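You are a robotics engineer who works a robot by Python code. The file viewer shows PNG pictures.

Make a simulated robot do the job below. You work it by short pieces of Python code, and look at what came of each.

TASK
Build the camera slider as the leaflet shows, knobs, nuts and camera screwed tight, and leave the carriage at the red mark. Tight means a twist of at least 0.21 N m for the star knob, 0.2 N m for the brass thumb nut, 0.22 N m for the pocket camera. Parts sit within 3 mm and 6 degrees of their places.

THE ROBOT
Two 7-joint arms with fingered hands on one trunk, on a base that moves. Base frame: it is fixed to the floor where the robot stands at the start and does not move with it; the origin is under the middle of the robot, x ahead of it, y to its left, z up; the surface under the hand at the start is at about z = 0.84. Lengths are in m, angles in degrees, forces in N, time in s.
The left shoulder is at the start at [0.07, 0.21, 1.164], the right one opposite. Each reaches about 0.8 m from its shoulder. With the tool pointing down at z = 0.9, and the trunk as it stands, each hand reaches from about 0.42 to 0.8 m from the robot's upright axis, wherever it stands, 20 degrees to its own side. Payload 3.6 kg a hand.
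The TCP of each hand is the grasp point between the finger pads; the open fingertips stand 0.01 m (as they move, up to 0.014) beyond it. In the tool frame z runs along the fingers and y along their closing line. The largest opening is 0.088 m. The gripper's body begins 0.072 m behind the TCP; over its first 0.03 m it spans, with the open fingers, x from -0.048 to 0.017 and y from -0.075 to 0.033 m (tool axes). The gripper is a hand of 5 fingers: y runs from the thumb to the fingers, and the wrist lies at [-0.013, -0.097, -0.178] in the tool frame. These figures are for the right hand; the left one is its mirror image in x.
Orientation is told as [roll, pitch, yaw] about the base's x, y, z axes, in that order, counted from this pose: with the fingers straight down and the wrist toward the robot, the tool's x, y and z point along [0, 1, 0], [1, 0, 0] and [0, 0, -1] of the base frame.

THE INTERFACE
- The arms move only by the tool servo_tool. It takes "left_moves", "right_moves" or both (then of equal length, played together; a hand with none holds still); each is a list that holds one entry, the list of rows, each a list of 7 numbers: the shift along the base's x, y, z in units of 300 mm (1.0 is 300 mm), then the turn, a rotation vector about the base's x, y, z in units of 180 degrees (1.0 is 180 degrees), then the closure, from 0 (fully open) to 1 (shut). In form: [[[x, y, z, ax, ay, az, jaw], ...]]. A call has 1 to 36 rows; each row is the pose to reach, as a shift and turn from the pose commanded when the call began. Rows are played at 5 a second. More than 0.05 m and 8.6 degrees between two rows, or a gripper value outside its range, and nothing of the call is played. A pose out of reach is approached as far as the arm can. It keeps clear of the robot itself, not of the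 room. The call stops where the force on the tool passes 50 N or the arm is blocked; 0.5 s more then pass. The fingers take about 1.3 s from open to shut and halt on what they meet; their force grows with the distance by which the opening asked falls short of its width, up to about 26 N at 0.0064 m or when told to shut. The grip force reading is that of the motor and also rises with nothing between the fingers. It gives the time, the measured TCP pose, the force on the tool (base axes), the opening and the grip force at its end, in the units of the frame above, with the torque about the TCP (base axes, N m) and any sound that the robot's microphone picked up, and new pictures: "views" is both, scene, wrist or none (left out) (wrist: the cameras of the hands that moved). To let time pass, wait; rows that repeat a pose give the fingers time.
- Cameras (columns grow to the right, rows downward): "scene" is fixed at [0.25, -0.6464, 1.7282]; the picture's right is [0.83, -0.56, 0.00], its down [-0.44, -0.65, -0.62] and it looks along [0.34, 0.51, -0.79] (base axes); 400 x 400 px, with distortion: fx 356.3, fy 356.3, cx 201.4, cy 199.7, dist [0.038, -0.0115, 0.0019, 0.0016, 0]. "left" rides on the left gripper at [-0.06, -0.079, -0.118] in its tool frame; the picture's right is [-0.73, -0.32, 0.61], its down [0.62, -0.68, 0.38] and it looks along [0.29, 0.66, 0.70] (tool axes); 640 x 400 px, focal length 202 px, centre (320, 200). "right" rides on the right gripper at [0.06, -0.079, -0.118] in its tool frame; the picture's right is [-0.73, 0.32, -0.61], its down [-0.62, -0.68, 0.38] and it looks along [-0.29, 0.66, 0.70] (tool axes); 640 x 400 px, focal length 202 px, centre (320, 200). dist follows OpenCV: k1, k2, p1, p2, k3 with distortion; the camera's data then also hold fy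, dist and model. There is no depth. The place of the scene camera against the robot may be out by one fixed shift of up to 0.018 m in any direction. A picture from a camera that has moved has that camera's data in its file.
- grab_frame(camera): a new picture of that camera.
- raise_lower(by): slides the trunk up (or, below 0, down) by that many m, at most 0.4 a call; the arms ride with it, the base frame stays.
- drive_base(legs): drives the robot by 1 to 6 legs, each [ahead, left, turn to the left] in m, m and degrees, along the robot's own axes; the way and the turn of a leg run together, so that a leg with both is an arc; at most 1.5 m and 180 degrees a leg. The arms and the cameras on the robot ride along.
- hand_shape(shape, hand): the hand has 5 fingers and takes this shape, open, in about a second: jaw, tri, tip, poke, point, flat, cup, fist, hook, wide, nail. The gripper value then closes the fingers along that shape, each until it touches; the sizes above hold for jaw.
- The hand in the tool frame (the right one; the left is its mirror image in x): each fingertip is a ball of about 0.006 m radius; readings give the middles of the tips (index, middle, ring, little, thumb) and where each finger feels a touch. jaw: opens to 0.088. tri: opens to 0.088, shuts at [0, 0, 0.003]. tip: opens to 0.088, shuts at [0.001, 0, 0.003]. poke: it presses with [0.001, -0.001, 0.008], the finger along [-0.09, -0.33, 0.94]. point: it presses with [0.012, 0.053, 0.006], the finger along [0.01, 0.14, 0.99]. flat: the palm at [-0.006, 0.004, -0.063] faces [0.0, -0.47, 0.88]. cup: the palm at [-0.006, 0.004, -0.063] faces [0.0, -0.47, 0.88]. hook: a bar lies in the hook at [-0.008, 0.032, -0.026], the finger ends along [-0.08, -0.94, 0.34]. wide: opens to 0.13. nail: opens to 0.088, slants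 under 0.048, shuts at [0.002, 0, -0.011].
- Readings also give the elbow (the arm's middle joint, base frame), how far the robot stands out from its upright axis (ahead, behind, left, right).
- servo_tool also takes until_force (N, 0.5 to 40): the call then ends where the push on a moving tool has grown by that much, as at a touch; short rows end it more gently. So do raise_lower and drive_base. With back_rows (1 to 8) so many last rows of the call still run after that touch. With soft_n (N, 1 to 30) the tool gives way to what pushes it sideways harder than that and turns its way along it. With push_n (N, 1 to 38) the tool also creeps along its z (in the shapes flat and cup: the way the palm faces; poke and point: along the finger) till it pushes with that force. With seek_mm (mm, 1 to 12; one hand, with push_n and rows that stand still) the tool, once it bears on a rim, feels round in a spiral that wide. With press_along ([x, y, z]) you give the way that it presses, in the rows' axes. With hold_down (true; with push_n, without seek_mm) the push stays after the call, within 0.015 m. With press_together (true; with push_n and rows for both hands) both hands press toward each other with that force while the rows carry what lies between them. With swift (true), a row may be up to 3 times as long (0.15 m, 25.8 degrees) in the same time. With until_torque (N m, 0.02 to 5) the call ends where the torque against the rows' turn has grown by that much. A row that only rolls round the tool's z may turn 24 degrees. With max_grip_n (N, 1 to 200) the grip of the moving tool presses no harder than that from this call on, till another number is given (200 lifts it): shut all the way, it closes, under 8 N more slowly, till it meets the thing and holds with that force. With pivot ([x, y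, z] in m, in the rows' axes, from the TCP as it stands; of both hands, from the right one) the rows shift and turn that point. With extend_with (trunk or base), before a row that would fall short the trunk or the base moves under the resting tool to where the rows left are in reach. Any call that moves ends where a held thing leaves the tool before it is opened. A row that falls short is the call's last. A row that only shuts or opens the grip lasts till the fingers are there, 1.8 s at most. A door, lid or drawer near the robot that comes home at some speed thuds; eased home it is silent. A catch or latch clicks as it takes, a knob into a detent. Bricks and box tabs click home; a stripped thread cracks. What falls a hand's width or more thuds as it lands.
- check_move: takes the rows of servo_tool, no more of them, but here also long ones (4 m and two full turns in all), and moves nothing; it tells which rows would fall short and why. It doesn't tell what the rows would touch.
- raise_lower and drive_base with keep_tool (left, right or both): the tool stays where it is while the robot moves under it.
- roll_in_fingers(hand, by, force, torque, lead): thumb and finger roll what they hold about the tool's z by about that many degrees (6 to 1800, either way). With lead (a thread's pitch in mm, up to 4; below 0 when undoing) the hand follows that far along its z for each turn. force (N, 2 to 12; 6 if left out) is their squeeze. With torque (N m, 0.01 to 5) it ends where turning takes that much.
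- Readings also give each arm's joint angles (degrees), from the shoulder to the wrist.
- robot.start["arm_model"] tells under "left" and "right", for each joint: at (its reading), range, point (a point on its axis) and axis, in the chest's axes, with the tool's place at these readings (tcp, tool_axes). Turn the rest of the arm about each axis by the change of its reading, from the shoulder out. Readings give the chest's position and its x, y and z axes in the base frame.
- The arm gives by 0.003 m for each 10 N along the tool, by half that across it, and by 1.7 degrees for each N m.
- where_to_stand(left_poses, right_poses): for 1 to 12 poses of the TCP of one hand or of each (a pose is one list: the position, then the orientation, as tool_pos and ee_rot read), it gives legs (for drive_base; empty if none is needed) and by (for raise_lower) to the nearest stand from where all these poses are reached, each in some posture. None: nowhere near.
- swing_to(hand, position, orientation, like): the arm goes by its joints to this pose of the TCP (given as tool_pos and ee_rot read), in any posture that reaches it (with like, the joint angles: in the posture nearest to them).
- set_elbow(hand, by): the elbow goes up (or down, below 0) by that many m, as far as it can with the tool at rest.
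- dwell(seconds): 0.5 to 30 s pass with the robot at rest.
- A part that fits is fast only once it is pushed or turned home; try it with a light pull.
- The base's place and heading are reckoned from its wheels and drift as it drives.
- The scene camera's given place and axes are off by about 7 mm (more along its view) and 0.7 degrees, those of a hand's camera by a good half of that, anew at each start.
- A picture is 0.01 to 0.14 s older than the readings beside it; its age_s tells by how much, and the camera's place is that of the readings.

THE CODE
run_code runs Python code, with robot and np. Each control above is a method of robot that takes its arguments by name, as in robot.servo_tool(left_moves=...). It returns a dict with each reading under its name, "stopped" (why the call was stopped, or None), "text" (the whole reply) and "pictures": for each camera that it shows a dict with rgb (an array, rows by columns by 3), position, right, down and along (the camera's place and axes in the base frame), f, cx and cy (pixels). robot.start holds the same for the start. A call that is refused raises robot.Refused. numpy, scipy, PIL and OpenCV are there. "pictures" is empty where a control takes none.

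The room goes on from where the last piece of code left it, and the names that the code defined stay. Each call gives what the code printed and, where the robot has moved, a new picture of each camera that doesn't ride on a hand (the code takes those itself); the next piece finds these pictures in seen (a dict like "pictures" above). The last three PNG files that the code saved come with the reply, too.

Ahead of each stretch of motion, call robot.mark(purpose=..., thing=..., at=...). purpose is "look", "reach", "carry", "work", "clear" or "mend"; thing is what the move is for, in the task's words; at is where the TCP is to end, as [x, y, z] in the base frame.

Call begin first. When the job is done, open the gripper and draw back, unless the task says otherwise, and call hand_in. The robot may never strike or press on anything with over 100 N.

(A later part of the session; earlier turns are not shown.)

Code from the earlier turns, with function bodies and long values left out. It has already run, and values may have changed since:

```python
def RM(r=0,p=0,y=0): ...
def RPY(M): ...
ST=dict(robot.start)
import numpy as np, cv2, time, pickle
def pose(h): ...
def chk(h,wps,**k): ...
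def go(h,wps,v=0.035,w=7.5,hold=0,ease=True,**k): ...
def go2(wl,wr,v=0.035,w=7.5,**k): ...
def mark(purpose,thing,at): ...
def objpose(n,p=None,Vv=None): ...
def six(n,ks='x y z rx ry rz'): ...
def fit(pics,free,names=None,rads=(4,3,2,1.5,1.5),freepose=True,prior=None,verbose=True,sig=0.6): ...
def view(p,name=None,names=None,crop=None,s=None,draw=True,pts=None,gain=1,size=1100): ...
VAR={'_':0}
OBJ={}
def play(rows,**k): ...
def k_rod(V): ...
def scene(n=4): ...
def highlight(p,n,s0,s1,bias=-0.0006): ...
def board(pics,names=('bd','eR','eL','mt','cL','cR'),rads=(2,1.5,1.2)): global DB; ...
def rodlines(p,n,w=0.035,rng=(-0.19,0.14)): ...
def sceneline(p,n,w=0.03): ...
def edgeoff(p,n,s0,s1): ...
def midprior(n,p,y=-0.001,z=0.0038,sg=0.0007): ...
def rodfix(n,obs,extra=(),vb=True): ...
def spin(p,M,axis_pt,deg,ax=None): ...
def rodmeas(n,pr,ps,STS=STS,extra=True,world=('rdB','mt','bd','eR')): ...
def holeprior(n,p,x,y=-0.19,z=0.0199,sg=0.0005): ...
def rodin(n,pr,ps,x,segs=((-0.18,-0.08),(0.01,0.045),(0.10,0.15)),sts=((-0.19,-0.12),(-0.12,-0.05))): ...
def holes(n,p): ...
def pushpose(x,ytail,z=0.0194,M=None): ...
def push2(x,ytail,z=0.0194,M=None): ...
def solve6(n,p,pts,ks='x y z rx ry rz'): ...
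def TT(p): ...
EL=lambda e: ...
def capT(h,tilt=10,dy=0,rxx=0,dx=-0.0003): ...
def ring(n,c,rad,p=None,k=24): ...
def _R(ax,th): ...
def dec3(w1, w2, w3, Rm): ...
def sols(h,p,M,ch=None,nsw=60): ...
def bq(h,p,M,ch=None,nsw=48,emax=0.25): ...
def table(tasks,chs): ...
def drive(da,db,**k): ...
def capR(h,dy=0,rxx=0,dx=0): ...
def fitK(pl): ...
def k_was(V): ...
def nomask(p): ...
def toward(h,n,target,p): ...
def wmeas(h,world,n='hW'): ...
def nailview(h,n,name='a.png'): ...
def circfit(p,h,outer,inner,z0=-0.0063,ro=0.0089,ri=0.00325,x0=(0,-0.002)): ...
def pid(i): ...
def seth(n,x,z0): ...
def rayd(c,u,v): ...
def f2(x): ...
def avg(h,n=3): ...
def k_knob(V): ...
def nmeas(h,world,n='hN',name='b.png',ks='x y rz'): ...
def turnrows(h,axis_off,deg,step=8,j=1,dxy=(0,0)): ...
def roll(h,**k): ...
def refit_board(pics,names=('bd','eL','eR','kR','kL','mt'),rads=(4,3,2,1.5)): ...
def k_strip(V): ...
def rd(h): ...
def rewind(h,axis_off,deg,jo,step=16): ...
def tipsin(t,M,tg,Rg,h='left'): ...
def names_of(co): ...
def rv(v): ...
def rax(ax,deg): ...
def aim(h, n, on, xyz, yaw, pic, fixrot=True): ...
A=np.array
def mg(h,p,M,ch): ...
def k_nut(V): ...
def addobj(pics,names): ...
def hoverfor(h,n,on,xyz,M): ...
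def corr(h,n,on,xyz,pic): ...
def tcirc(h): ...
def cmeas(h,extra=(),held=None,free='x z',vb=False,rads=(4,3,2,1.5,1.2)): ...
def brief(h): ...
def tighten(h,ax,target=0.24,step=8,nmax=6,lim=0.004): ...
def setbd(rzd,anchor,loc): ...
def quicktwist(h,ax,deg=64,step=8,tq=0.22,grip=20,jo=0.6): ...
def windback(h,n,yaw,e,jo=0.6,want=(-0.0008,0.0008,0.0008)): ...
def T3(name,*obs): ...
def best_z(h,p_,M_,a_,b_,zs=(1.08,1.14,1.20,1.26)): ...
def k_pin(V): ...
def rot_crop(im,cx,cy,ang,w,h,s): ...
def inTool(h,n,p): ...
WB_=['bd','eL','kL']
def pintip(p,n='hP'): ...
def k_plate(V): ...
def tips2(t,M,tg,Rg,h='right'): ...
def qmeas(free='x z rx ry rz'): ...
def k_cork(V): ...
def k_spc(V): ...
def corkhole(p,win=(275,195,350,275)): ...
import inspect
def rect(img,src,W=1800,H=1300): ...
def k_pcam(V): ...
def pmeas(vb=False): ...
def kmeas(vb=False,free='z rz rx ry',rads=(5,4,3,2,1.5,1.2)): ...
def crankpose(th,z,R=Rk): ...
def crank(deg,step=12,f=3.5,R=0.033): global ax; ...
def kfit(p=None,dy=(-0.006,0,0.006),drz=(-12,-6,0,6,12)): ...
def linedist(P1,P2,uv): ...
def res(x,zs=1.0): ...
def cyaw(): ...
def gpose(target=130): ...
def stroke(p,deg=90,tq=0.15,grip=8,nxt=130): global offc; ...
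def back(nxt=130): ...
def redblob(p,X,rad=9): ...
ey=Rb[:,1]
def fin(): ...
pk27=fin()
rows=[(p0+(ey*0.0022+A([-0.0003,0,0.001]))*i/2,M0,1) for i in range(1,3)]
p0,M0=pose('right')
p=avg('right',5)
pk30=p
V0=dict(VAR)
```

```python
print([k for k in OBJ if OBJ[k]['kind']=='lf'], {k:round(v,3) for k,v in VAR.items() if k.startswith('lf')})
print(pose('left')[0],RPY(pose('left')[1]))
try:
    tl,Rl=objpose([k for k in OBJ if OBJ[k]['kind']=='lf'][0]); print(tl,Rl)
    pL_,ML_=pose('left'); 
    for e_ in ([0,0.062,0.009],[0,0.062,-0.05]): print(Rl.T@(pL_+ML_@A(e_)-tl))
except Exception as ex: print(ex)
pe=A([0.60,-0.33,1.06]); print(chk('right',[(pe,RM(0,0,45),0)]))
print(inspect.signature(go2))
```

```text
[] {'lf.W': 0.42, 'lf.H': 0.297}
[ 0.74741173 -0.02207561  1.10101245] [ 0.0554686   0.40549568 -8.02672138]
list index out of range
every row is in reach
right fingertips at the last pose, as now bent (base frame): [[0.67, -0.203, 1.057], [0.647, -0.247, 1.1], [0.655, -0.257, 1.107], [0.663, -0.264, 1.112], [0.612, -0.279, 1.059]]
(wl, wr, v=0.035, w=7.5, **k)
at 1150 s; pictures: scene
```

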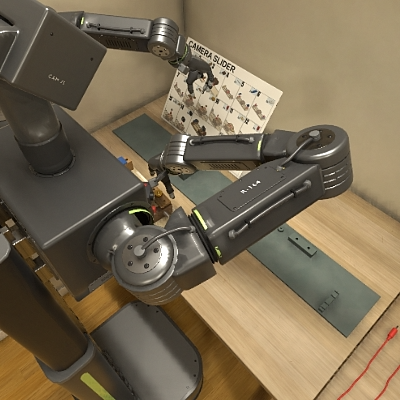

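```python
pL_,ML_=pose('left')
mark('clear','camera slider',pe)
r=go2([(pL_+A([-0.028,0,0]),ML_,0.0)],[(pe,RM(0,0,45),0.0)],quiet=True); print(r['stopped']); brief('right'); brief('left'); print(ST['left_elbow'])
p=avg('right',5); pk31=p
fit([p],['cc.y','cc.rz'],names=['bd','eL','kL','eR','kR','cc','gN','gF','tN','tF'],rads=(4,3,2,1.5,1.2),verbose=2)
view(p,'a.png',gain=1.2,draw=False)
s=scene(); view(s,'b.png',crop=(100,130,280,310),draw=False,gain=1.2)
```

```text
None
yaw 44.6 Tz 0.0 F [-0.2, 0.3, 0.6] ff 0.0 touch [[0.1, 26.2, 3.1], None, [-0.7, -31.6, 1.4]] tips [[-0.1, 46.6, 2.7], [-8.0, -3.0, -39.5], [0.1, -50.4, 0.5]]
yaw -7.9 Tz 0.03 F [0.4, 0.5, -0.5] ff 0.1 touch [[-5.8, 13.3, 3.1], [6.2, 12.5, 6.0], [0.2, -10.3, 2.6]] tips [[-7.0, 49.4, 1.8], [7.8, 49.9, 3.5], [0.1, -49.6, 0.8]]
[0.396, 0.2832, 1.2813]
868/bd:156,0.36 868/cc:194,0.34 868/eL:114,0.13 868/eR:88,0.22 868/gF:140,0.18 868/gN:41,0.36 868/kL:19,0.33 868/kR:170,0.26 868/tF:63,0.40 868/tN:24,0.48
  cc y -0.16(0.16) rz -0.48(0.12)
  r218 x 1.18(0.24) y 1.36(0.15) z -0.80(0.37) rx 0.03(0.05) ry -0.06(0.08) rz 0.02(0.03)
at 1155 s; pictures: scene, a.png, b.png
```

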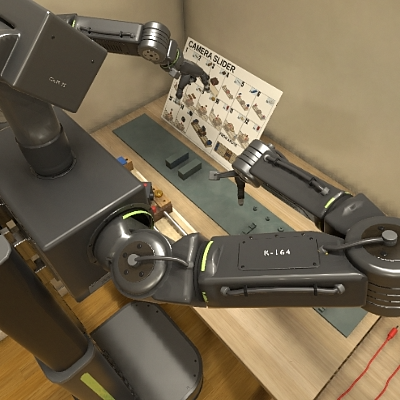

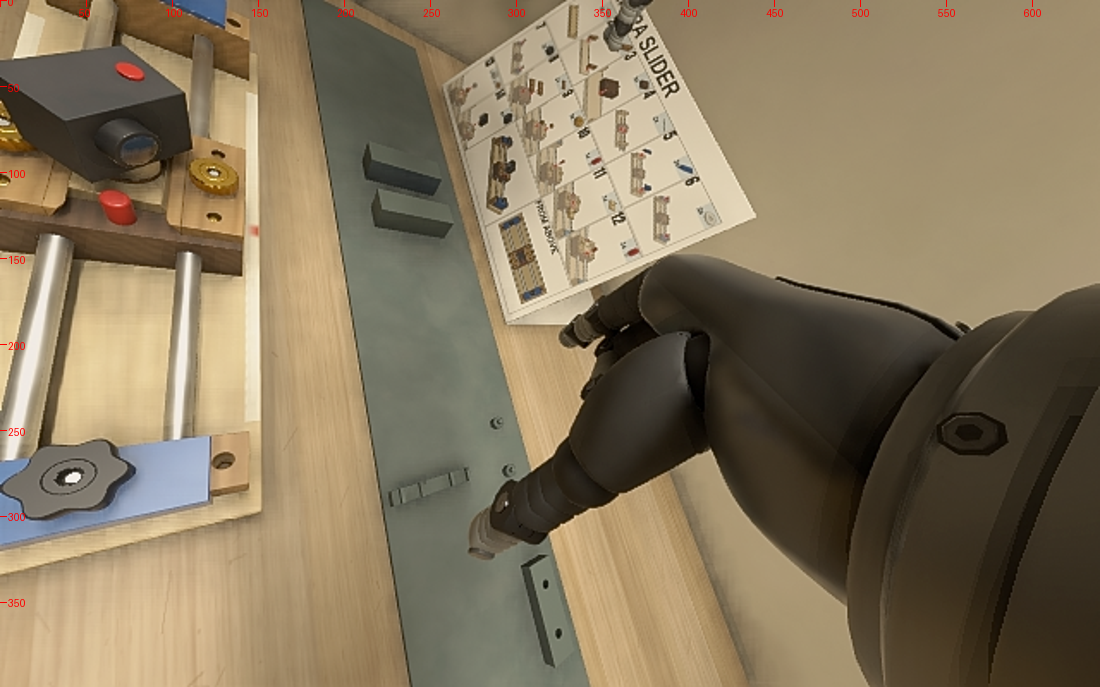

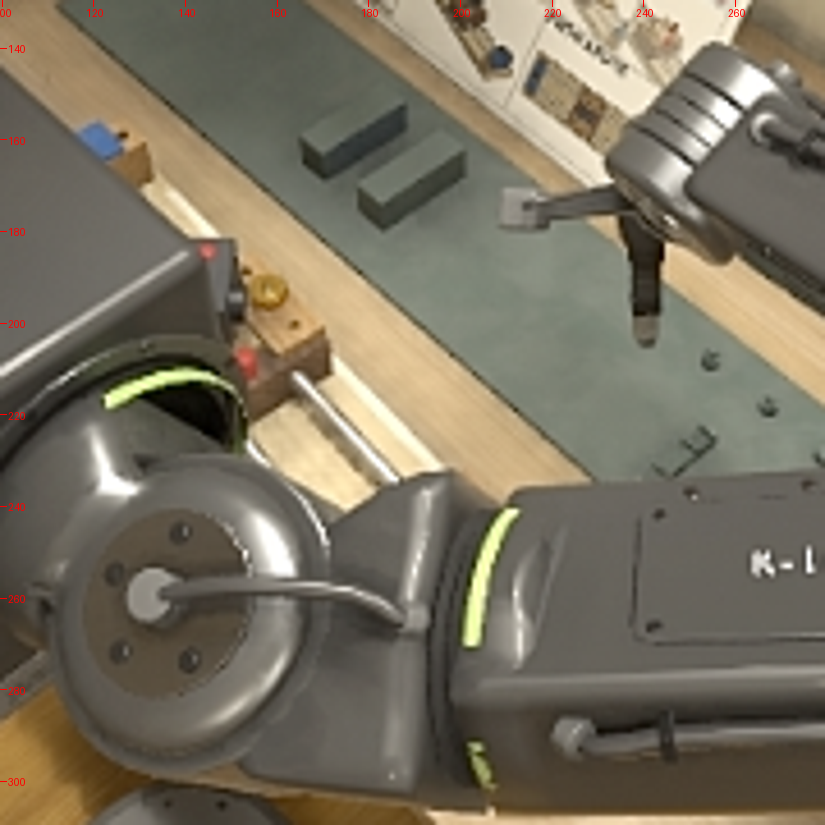

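```python
view(pk31,'a.png',crop=(0,15,160,165),gain=1.7,draw=False)
src=np.float32([[337,-62],[438,125],[295,188],[257,50]])
view(pk31,'b.png',crop=(250,0,445,195),gain=1.2,draw=False)
V0=dict(VAR); fit([pk31,pk30],six('pc','z rx ry rz')+['pt.x','pt.y'],names=['pc'],rads=(3,2,1.5,1.2),freepose=False); VAR.update(V0)
print({k:round(VAR[k],4) for k in ('sp.z','ck.z','pc.z')})
```

```text
868/pc:205,0.11 863/pc:135,0.14
  pc z 15.86(0.18) rx -0.48(0.17) ry 0.23(0.18) rz -1389.63(0.19)
  pt x -0.99(0.10) y -0.62(0.20)
{'sp.z': 0.0149, 'ck.z': 0.0039, 'pc.z': 0.0152}
at 1155 s; pictures: a.png, b.png
```

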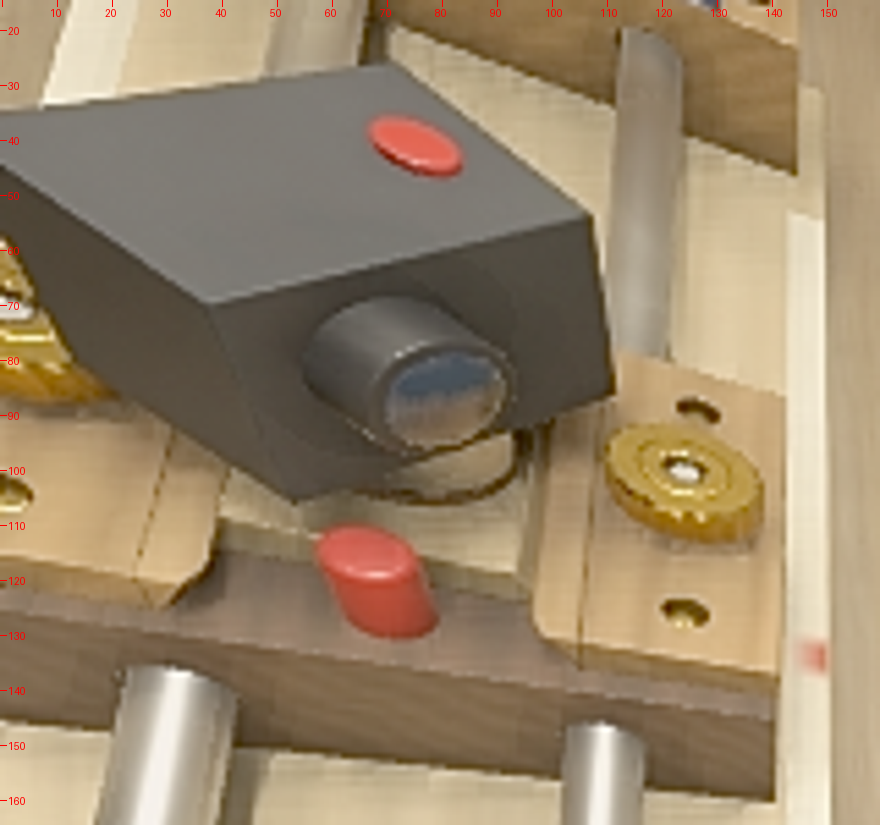

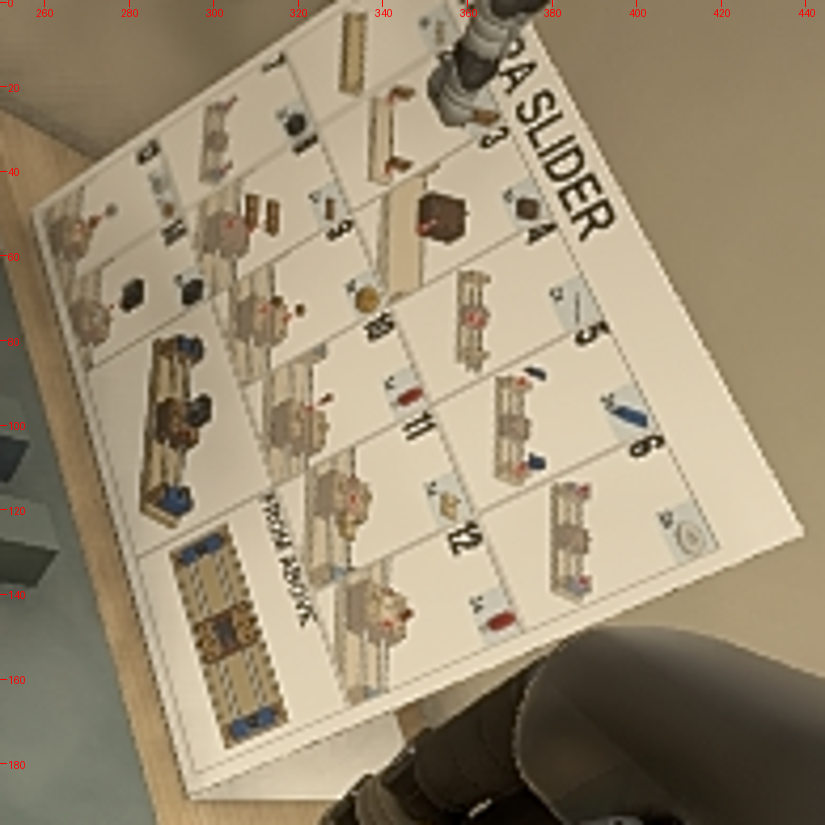

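Request:
hand_in()

```text
Handed in.
```

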